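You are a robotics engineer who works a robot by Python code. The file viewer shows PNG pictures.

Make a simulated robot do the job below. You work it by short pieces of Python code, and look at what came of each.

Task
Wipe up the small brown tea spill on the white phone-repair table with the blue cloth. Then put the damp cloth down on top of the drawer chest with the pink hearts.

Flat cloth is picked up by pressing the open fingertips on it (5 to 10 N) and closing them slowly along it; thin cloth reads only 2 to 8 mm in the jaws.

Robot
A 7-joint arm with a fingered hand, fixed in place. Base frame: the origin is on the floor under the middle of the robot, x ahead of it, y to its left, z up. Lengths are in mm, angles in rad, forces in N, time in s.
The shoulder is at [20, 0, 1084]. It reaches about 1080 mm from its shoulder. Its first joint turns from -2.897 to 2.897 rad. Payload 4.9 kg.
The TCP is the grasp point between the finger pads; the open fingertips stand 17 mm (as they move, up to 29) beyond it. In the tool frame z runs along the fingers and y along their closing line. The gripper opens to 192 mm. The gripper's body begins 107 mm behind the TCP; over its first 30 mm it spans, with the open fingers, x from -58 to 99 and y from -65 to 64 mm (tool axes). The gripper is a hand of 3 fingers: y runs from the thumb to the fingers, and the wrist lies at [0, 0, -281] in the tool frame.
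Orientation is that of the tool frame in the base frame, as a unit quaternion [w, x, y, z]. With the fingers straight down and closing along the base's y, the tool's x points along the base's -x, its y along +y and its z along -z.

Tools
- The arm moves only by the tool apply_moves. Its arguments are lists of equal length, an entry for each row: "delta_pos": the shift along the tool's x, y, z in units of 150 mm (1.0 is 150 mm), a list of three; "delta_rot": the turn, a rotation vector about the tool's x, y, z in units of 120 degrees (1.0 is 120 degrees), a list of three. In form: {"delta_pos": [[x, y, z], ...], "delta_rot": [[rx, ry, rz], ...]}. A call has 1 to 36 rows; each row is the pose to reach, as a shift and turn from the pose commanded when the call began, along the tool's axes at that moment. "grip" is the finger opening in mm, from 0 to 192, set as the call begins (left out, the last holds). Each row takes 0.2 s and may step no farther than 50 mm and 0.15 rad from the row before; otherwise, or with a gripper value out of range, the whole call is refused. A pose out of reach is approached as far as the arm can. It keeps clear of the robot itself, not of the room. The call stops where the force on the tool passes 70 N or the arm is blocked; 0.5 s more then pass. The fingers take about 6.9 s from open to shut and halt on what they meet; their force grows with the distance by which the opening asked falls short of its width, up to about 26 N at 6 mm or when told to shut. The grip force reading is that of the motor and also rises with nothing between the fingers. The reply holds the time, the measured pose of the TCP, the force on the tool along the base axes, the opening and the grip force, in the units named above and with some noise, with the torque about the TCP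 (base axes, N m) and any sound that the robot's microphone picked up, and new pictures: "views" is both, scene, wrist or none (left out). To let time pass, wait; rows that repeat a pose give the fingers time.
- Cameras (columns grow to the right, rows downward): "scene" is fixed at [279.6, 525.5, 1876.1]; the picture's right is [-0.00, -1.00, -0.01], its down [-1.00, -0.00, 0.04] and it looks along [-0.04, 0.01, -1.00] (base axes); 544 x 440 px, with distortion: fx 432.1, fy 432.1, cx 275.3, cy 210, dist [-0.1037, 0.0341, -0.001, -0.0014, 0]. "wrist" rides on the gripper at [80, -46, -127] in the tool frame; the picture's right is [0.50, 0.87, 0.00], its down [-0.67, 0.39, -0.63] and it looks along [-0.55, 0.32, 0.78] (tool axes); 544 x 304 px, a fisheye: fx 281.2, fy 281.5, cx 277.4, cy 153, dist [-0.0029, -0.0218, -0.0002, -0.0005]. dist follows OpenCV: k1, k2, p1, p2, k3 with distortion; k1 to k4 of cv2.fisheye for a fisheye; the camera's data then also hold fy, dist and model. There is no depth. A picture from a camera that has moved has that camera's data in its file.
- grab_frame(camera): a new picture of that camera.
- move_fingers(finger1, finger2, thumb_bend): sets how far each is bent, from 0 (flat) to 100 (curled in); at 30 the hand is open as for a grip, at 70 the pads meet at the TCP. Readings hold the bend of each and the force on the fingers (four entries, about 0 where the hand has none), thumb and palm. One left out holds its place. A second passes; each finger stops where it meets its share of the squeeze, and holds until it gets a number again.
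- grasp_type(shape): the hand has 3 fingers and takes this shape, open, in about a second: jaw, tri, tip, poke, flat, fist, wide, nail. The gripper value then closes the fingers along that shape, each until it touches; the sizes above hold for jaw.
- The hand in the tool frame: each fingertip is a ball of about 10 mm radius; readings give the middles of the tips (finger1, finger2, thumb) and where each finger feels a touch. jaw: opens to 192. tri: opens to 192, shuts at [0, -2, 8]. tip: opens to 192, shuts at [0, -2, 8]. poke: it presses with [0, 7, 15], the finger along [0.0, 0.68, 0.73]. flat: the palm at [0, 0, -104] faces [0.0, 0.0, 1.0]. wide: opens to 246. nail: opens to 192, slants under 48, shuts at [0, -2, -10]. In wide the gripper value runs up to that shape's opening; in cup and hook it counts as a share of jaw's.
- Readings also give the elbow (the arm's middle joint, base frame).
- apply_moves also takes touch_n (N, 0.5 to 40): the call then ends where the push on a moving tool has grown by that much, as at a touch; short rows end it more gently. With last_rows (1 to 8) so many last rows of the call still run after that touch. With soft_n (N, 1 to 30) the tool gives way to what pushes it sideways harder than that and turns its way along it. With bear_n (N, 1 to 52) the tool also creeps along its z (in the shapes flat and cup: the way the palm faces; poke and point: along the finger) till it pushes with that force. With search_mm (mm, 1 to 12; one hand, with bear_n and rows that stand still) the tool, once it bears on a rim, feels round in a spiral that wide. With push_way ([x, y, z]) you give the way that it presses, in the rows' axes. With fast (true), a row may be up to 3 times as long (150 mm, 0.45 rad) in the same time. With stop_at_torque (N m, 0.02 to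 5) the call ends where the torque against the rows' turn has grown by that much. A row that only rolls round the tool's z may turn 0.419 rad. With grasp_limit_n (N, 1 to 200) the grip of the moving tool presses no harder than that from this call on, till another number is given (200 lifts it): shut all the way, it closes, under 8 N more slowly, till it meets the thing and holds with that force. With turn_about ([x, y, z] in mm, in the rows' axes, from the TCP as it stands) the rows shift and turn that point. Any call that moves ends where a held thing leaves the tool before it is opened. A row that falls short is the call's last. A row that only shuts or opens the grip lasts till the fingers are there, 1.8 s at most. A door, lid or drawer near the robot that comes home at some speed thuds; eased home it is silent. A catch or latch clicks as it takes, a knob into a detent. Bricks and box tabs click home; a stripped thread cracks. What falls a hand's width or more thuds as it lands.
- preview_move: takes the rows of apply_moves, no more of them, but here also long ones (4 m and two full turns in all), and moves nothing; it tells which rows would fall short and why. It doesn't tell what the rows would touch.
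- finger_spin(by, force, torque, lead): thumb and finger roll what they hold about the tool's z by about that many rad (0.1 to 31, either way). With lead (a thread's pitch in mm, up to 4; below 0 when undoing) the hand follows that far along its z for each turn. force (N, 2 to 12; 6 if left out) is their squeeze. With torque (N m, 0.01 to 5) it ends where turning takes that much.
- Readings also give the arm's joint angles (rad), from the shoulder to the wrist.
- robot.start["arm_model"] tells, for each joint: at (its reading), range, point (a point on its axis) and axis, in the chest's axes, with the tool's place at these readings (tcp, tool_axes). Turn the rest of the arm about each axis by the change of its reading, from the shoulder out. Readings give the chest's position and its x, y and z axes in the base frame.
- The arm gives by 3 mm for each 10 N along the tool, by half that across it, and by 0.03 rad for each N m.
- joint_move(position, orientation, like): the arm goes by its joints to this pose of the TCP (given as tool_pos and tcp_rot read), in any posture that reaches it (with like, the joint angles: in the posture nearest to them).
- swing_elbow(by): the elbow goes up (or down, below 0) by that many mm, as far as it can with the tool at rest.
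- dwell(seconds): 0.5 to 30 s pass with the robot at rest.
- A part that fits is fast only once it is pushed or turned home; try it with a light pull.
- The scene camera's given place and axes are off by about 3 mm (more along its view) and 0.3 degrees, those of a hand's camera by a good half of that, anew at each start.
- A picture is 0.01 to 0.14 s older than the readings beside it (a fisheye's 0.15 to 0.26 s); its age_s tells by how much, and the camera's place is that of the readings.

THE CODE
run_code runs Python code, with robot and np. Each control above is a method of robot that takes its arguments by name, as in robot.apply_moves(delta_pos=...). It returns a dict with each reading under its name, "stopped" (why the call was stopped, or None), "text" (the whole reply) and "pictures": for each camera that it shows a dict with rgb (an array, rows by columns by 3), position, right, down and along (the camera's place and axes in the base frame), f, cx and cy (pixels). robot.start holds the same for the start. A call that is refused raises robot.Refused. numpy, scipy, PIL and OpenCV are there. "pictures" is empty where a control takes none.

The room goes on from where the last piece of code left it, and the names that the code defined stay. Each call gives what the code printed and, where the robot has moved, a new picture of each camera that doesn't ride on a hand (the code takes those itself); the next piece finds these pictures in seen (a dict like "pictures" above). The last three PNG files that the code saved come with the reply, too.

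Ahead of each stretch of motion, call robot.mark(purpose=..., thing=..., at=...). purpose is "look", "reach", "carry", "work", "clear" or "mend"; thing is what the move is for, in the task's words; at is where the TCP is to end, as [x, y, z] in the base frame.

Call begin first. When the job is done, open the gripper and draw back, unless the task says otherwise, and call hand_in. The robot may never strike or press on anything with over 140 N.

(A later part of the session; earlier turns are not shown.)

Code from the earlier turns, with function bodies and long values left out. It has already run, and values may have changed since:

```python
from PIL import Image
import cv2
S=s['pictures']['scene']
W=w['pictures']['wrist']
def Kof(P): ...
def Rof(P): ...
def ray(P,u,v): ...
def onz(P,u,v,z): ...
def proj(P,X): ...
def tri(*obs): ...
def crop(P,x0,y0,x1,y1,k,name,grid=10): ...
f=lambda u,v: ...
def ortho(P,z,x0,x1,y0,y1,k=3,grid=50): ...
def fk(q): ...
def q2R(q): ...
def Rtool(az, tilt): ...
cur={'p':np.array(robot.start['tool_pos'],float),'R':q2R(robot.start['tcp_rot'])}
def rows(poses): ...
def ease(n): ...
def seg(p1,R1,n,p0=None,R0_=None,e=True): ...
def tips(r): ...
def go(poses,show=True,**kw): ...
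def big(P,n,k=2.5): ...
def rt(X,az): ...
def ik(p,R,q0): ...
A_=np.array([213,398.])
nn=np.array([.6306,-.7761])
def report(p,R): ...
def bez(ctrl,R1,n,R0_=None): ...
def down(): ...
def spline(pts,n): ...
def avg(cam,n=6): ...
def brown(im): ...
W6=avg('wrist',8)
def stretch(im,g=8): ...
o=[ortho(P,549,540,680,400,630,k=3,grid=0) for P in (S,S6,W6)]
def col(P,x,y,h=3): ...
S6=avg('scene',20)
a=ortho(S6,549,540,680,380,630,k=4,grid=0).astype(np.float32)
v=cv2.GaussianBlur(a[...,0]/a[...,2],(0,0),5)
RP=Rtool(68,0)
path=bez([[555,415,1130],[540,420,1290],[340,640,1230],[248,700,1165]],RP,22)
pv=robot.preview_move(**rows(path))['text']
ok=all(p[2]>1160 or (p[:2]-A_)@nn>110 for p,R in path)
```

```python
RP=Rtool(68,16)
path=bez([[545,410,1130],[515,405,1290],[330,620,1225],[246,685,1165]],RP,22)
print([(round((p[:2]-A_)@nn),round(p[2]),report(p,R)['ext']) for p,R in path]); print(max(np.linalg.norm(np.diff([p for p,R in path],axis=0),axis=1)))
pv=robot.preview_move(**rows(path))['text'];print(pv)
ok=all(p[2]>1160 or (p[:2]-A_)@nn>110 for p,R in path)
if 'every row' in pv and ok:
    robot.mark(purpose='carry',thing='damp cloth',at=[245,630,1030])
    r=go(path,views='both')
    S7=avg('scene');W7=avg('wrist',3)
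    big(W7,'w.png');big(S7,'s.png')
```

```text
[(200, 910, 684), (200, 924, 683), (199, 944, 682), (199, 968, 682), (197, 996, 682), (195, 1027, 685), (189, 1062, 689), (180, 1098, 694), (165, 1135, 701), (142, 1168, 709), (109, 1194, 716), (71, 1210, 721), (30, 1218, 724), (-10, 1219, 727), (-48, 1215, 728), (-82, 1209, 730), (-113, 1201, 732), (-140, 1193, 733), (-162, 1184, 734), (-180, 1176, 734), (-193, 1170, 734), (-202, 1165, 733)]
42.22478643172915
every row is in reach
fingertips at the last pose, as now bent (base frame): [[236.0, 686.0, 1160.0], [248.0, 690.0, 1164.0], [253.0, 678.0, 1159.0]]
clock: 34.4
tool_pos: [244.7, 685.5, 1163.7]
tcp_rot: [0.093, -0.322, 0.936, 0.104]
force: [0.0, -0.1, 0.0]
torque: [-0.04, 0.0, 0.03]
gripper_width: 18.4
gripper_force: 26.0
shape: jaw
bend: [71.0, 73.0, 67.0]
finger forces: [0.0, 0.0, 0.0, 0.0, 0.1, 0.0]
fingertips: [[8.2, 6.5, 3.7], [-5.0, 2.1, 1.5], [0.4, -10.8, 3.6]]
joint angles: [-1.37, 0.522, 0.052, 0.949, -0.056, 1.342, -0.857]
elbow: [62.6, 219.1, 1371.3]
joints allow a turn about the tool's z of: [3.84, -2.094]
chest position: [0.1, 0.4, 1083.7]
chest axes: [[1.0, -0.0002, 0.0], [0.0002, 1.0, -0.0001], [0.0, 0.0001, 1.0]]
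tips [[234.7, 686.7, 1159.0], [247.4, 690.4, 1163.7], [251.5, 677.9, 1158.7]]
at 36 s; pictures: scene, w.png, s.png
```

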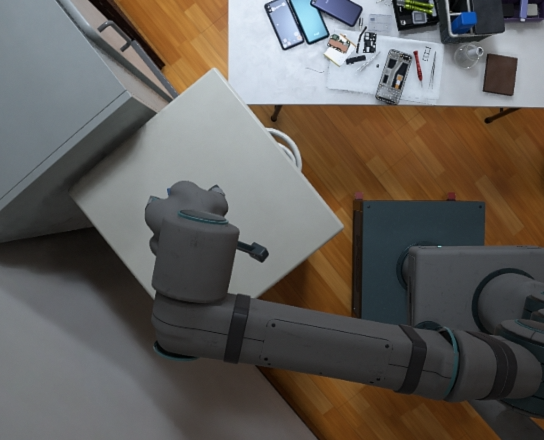

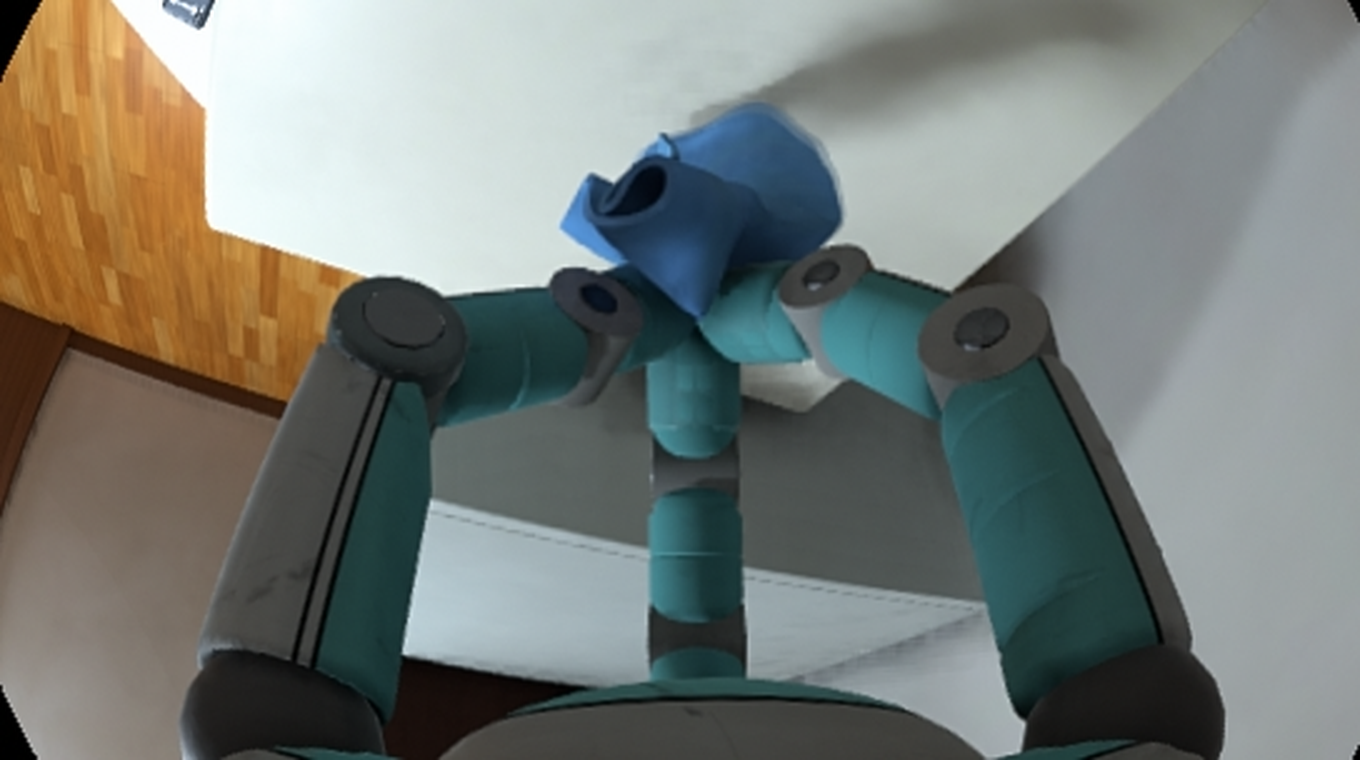

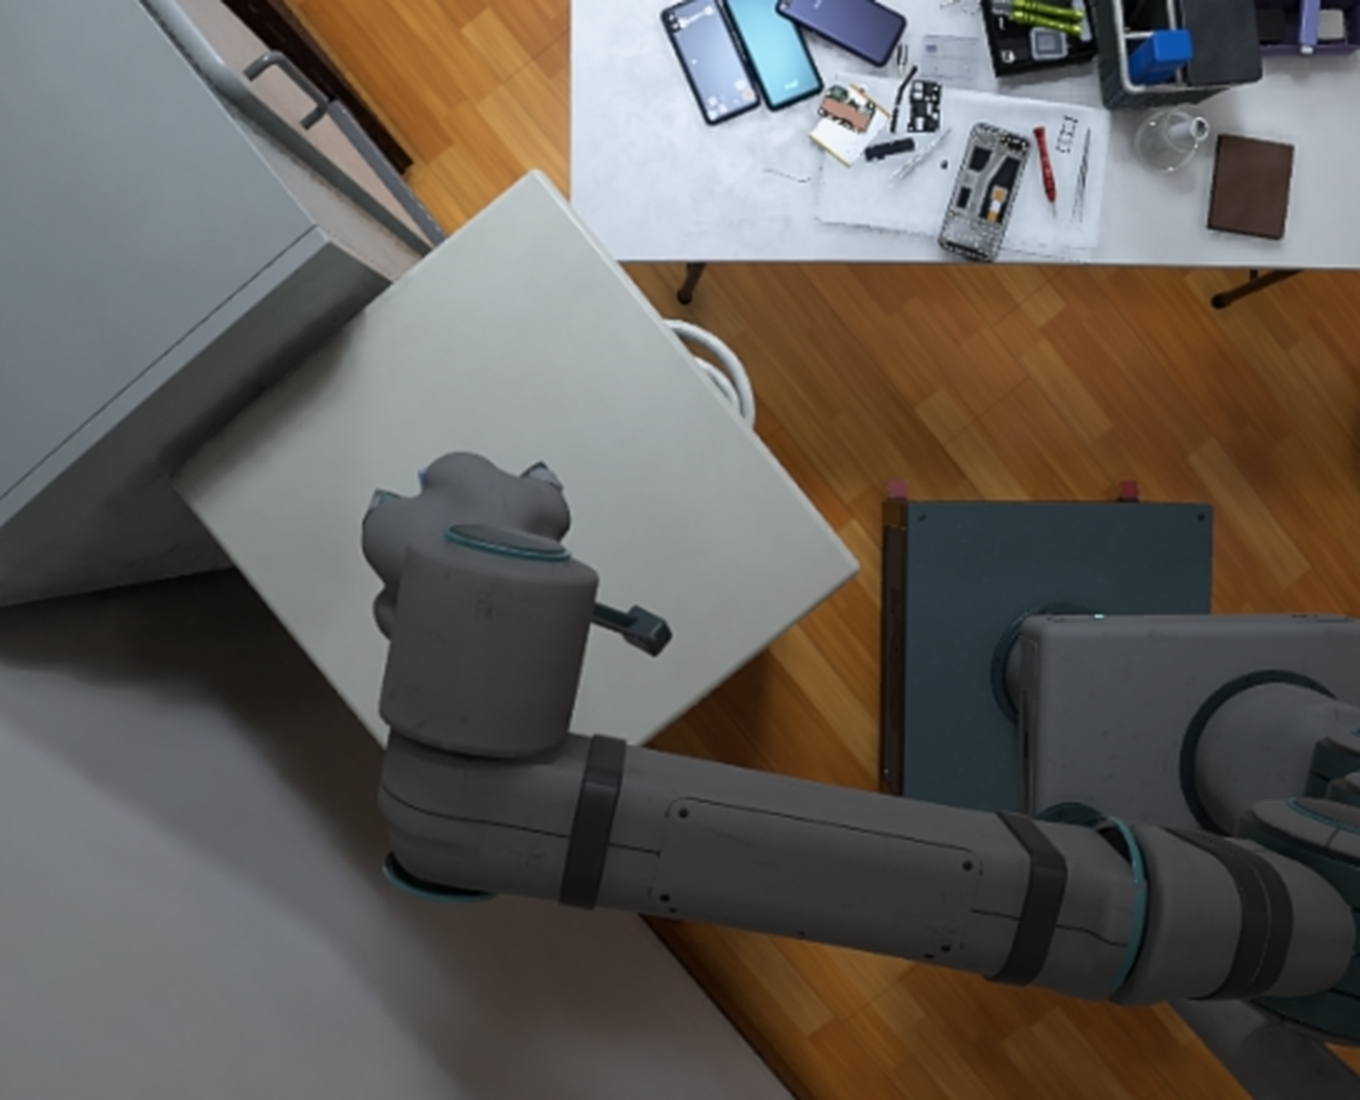

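```python
print(tri((S7,*f(538,170)),(W7,*f(209,227))),tri((W,*f(1003,493)),(W7,*f(209,227))))
print(tri((S7,*f(174,483)),(W7,*f(803,412))))
o=ortho(S7,549,530,730,350,700,k=3,grid=0)
Image.fromarray(np.vstack([o,brown(o)])).save('b.png')
```

```text
(array([ 535.5,  660.8, 1002.4]), [np.float64(2.5), np.float64(2.5)]) (array([ 529.6,  661.4, 1005. ]), [np.float64(1.5), np.float64(1.5)])
(array([ 281.8,  961.4, 1007.6]), [np.float64(1.0), np.float64(1.0)])
at 36 s; pictures: b.png
```

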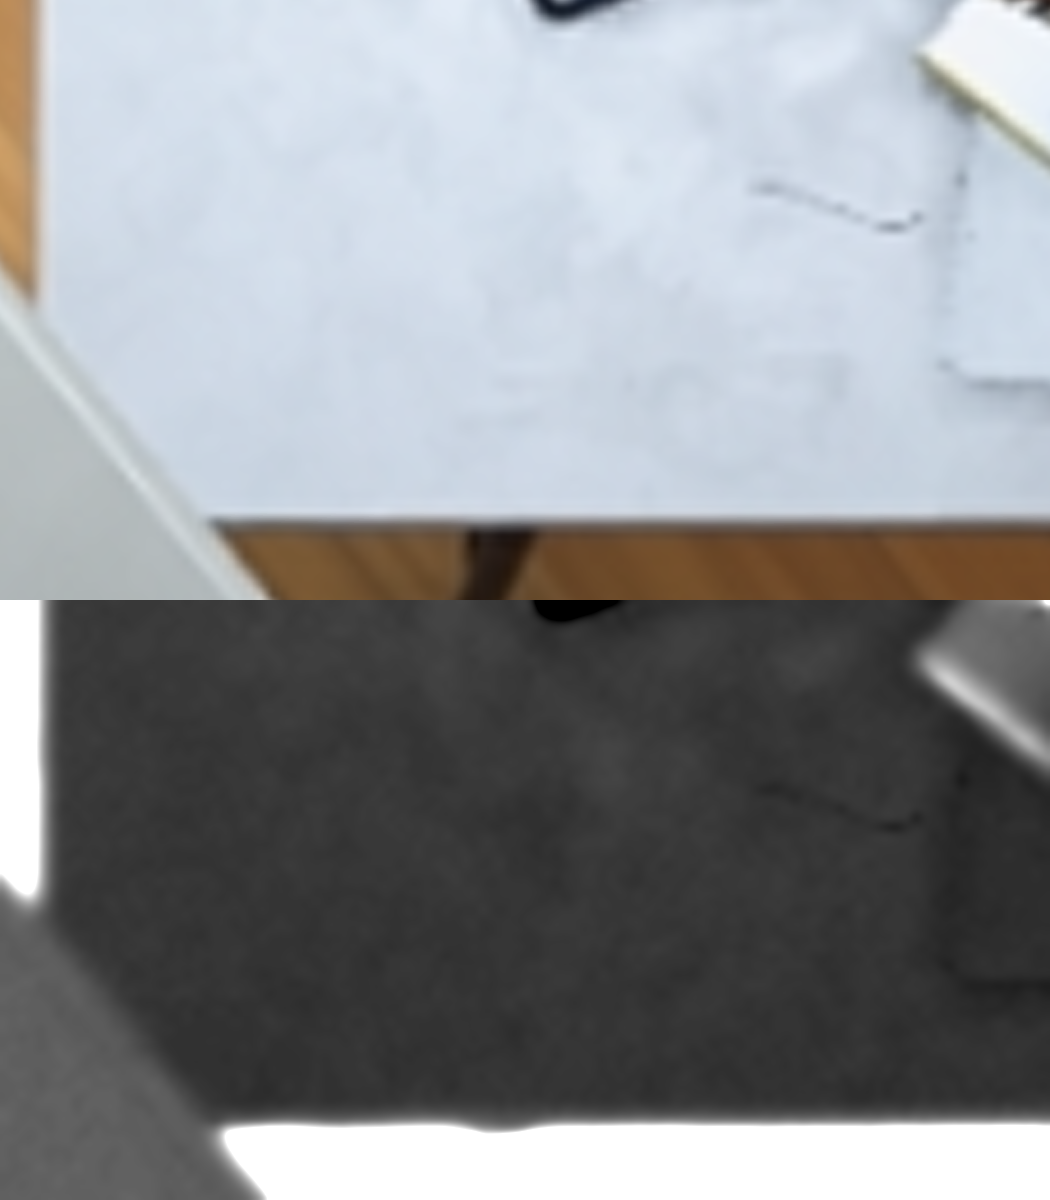

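```python
RL=Rtool(68,5)
path=bez([[247,683,1110],[252,630,1055],[254,605,1035]],RL,12)
pv=robot.preview_move(**rows(path))['text'];print(pv)
if 'every row' in pv:
    robot.mark(purpose='carry',thing='damp cloth',at=[254,605,1035])
    r=go(path,views='both')
    big(r['pictures']['wrist'],'w.png')
```

```text
every row is in reach
fingertips at the last pose, as now bent (base frame): [[244.0, 605.0, 1031.0], [256.0, 610.0, 1034.0], [260.0, 597.0, 1031.0]]
clock: 40.2
tool_pos: [254.6, 605.6, 1033.4]
tcp_rot: [0.028, -0.323, 0.945, 0.031]
force: [0.2, -0.6, 0.8]
torque: [0.04, 0.05, -0.01]
gripper_width: 18.4
gripper_force: 25.8
shape: jaw
bend: [71.0, 73.0, 67.0]
finger forces: [0.0, 0.0, 0.0, 0.0, 0.0, 0.0]
fingertips: [[8.2, 6.5, 3.7], [-5.0, 2.1, 1.5], [0.4, -10.8, 3.6]]
joint angles: [-1.312, 0.398, 0.194, 1.229, -0.014, 1.237, -0.915]
elbow: [69.2, 196.2, 1380.3]
joints allow a turn about the tool's z of: [3.84, -2.094]
chest position: [0.1, 0.3, 1083.7]
chest axes: [[1.0, -0.0002, 0.0], [0.0002, 1.0, -0.0001], [0.0, 0.0001, 1.0]]
tips [[244.3, 606.0, 1029.4], [257.3, 610.4, 1032.4], [261.0, 597.1, 1029.3]]
at 40 s; pictures: scene, w.png
```

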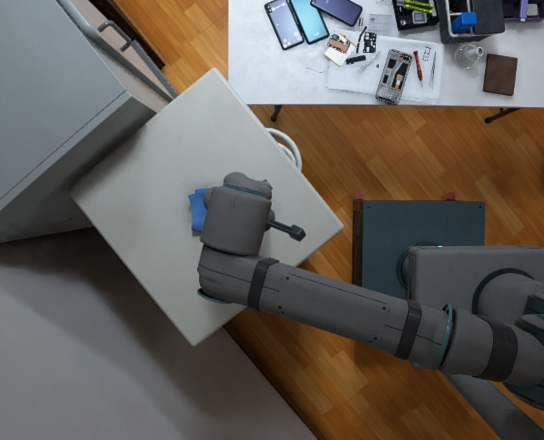

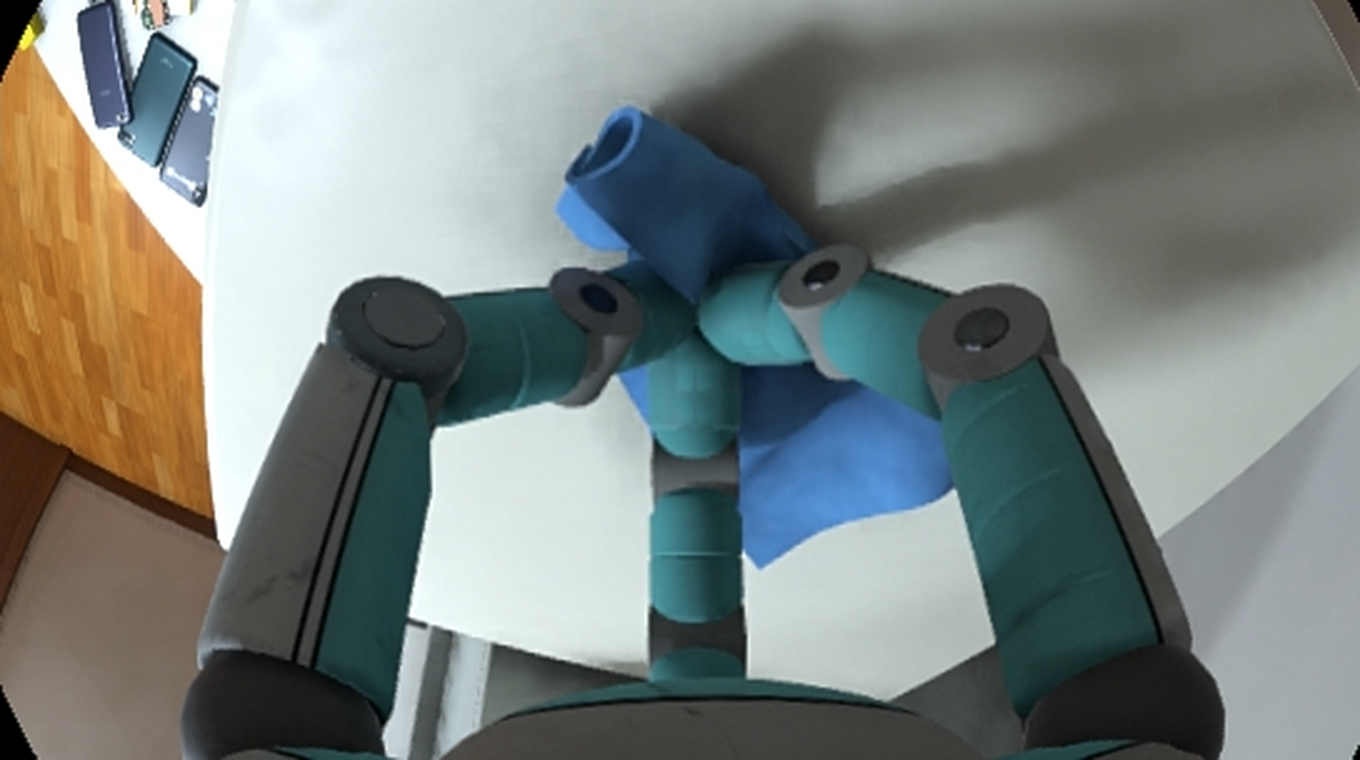

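```python
robot.mark(purpose='clear',thing='damp cloth',at=[256,600,1095])
path=[(cur['p'].copy(),RL)]+seg([256,600,1095],RL,7)
r=go(path,grip=105,views='both')
big(r['pictures']['wrist'],'w.png')
```

```text
clock: 43.2
tool_pos: [255.6, 599.6, 1094.8]
tcp_rot: [0.028, -0.323, 0.945, 0.031]
force: [0.1, -0.8, 0.5]
torque: [0.01, 0.0, 0.03]
gripper_width: 105.0
gripper_force: 0.1
shape: jaw
bend: [48.0, 48.0, 48.0]
finger forces: [0.0, 0.0, 0.0, 0.0, 0.0, 0.0]
fingertips: [[54.1, 32.3, 8.7], [-54.4, 31.0, 6.7], [-0.6, -61.2, 7.4]]
joint angles: [-1.309, 0.387, 0.141, 1.166, -0.014, 1.363, -0.92]
elbow: [69.1, 187.5, 1387.2]
joints allow a turn about the tool's z of: [3.84, -2.094]
chest position: [0.1, 0.3, 1083.7]
chest axes: [[1.0, -0.0002, 0.0], [0.0002, 1.0, -0.0001], [0.0, 0.0001, 1.0]]
tips [[193.4, 592.8, 1083.5], [279.8, 657.7, 1093.4], [293.8, 552.2, 1085.0]]
at 43 s; pictures: scene, w.png
```

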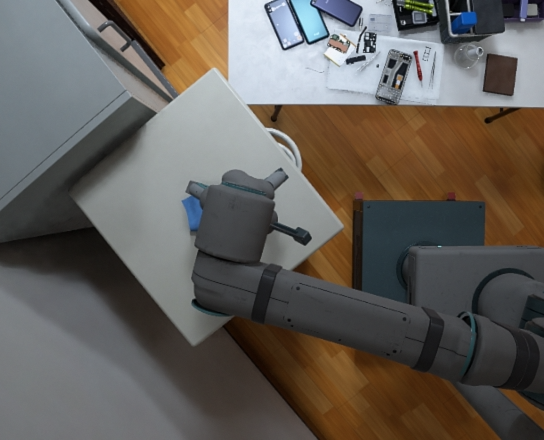

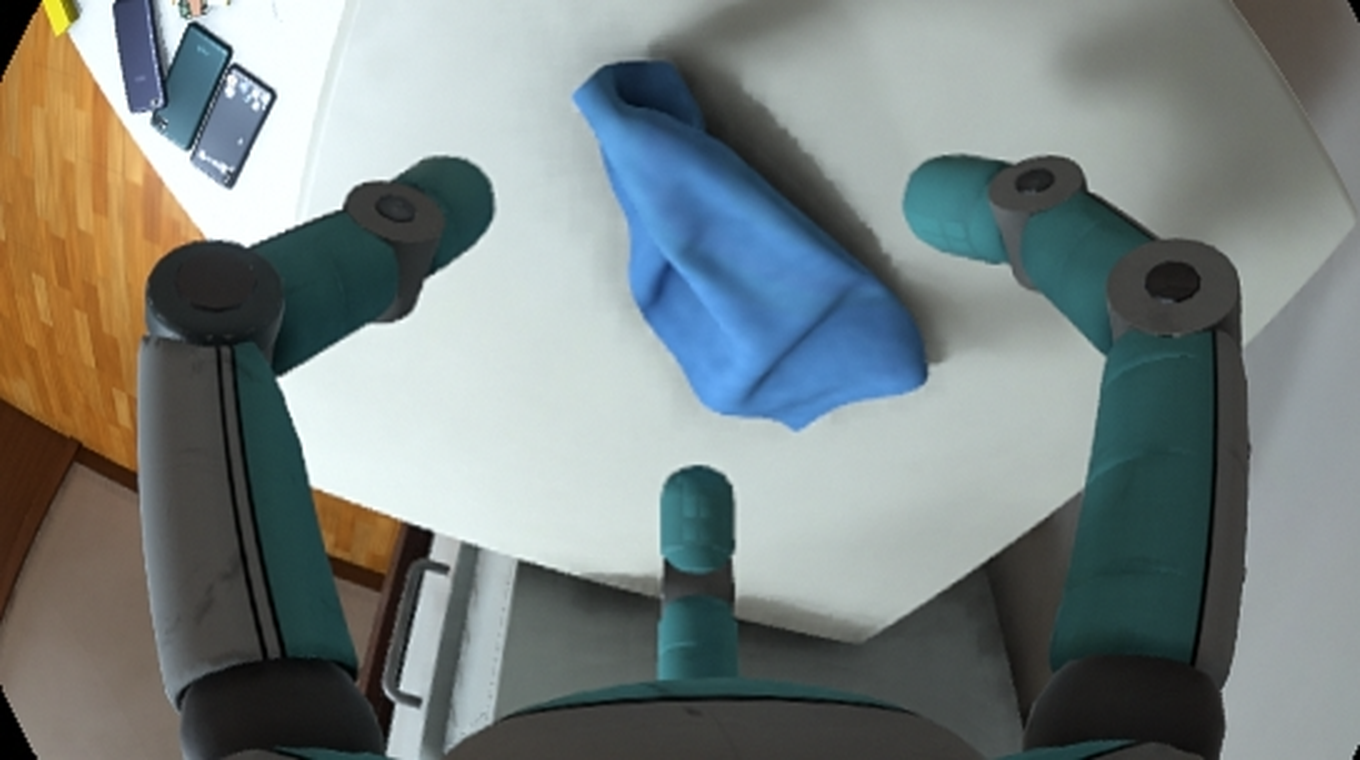

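```python
path=bez([[265,560,1190],[310,410,1210]],RL,12)
pv=robot.preview_move(**rows(path))['text'];print(pv)
if 'every row' in pv:
    robot.mark(purpose='clear',thing='damp cloth',at=[310,410,1210])
    r=go(path,grip=192,views='both')
    S8=avg('scene');big(S8,'s.png');big(avg('wrist',3),'w.png')
```

```text
every row is in reach
fingertips at the last pose, as now bent (base frame): [[248.0, 403.0, 1199.0], [333.0, 469.0, 1208.0], [348.0, 363.0, 1199.0]]
clock: 46.1
tool_pos: [310.5, 411.7, 1208.9]
tcp_rot: [0.028, -0.324, 0.945, 0.031]
force: [0.2, 0.0, 0.2]
torque: [0.0, 0.01, 0.02]
gripper_width: 190.4
gripper_force: 0.0
shape: jaw
bend: [30.0, 30.0, 29.0]
finger forces: [0.1, 0.0, 0.1, 0.1, 0.1, 0.0]
fingertips: [[92.0, 53.0, 7.1], [-91.6, 52.9, 6.9], [0.0, -105.3, 6.6]]
joint angles: [-1.089, -0.019, 0.122, 1.445, 0.005, 1.508, -1.141]
elbow: [43.3, 45.3, 1440.9]
joints allow a turn about the tool's z of: [4.014, -1.745]
chest position: [0.1, 0.3, 1083.7]
chest axes: [[1.0, -0.0002, 0.0], [0.0002, 1.0, -0.0001], [0.0, 0.0001, 1.0]]
tips [[205.6, 397.8, 1197.3], [350.5, 509.9, 1210.9], [375.4, 329.2, 1198.1]]
at 46 s; pictures: scene, s.png, w.png
```

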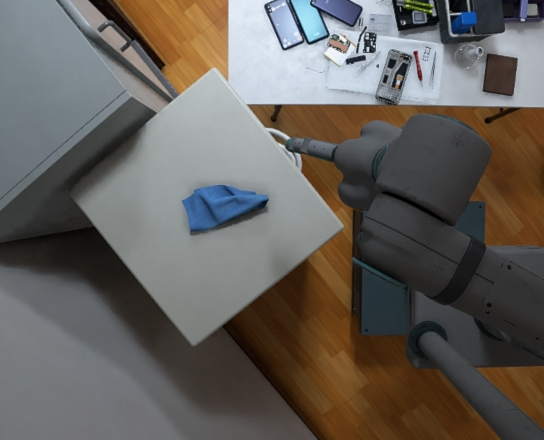

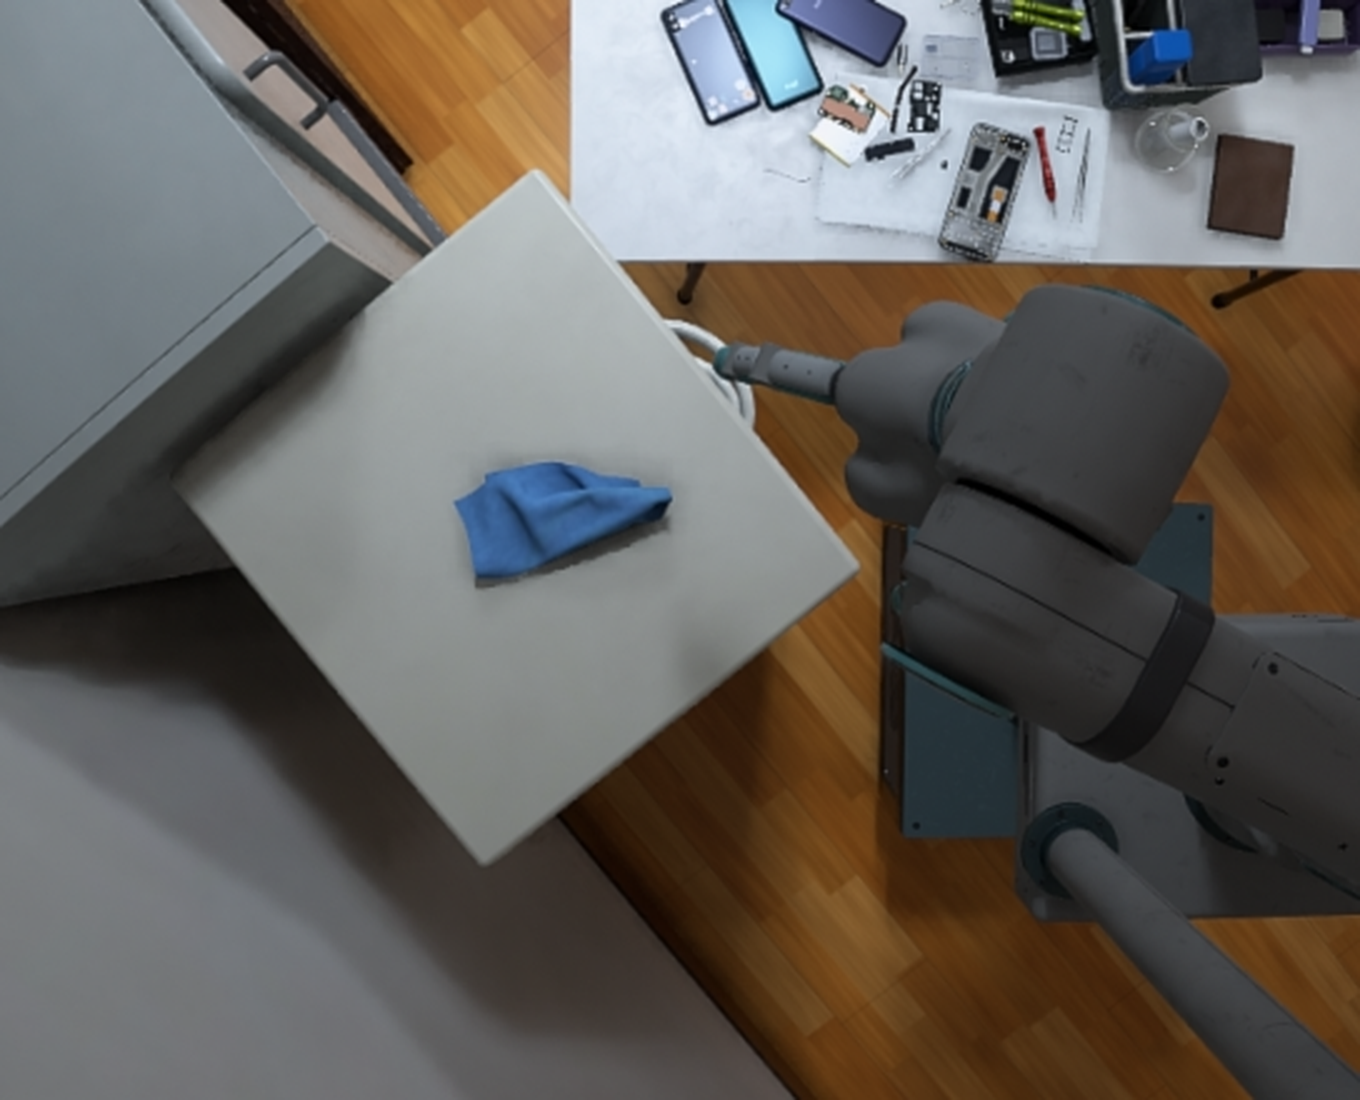

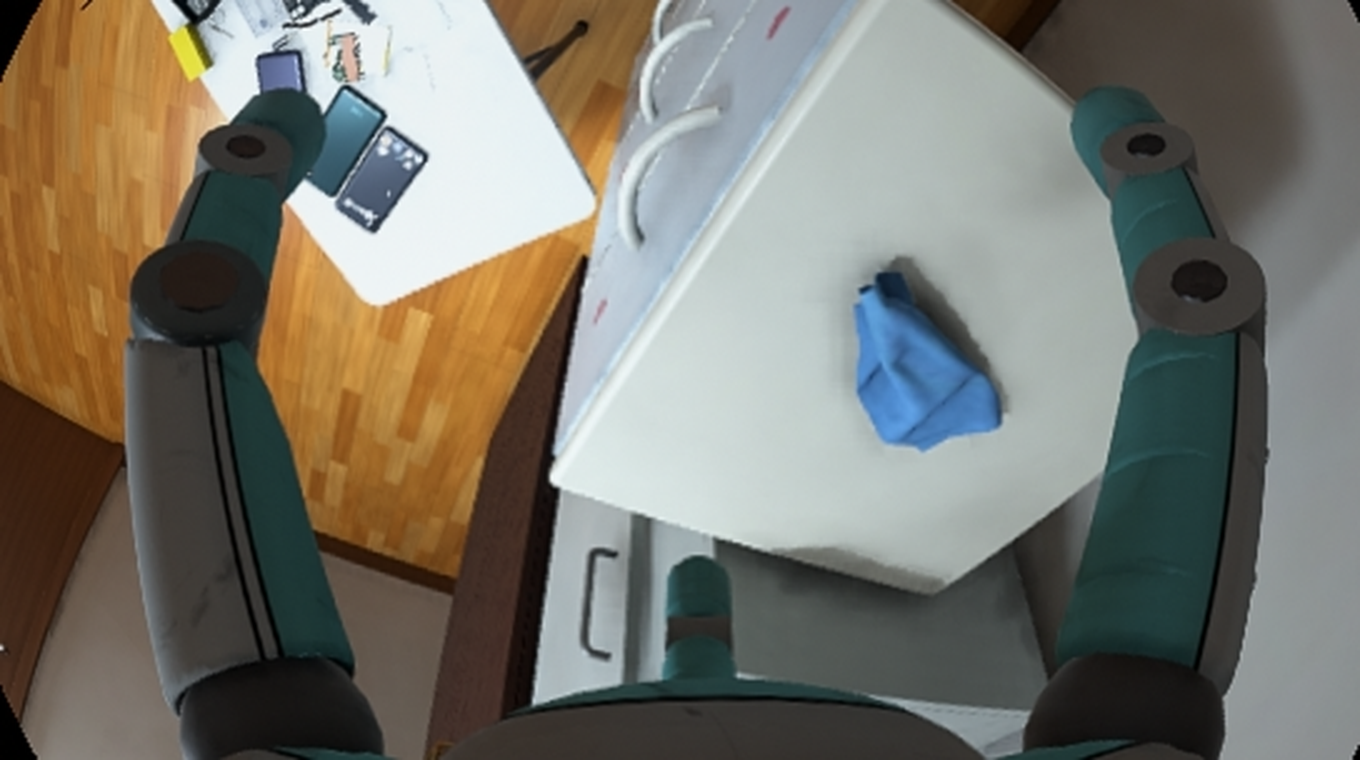

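Request:
hand_in()

```text
Handed in.
```

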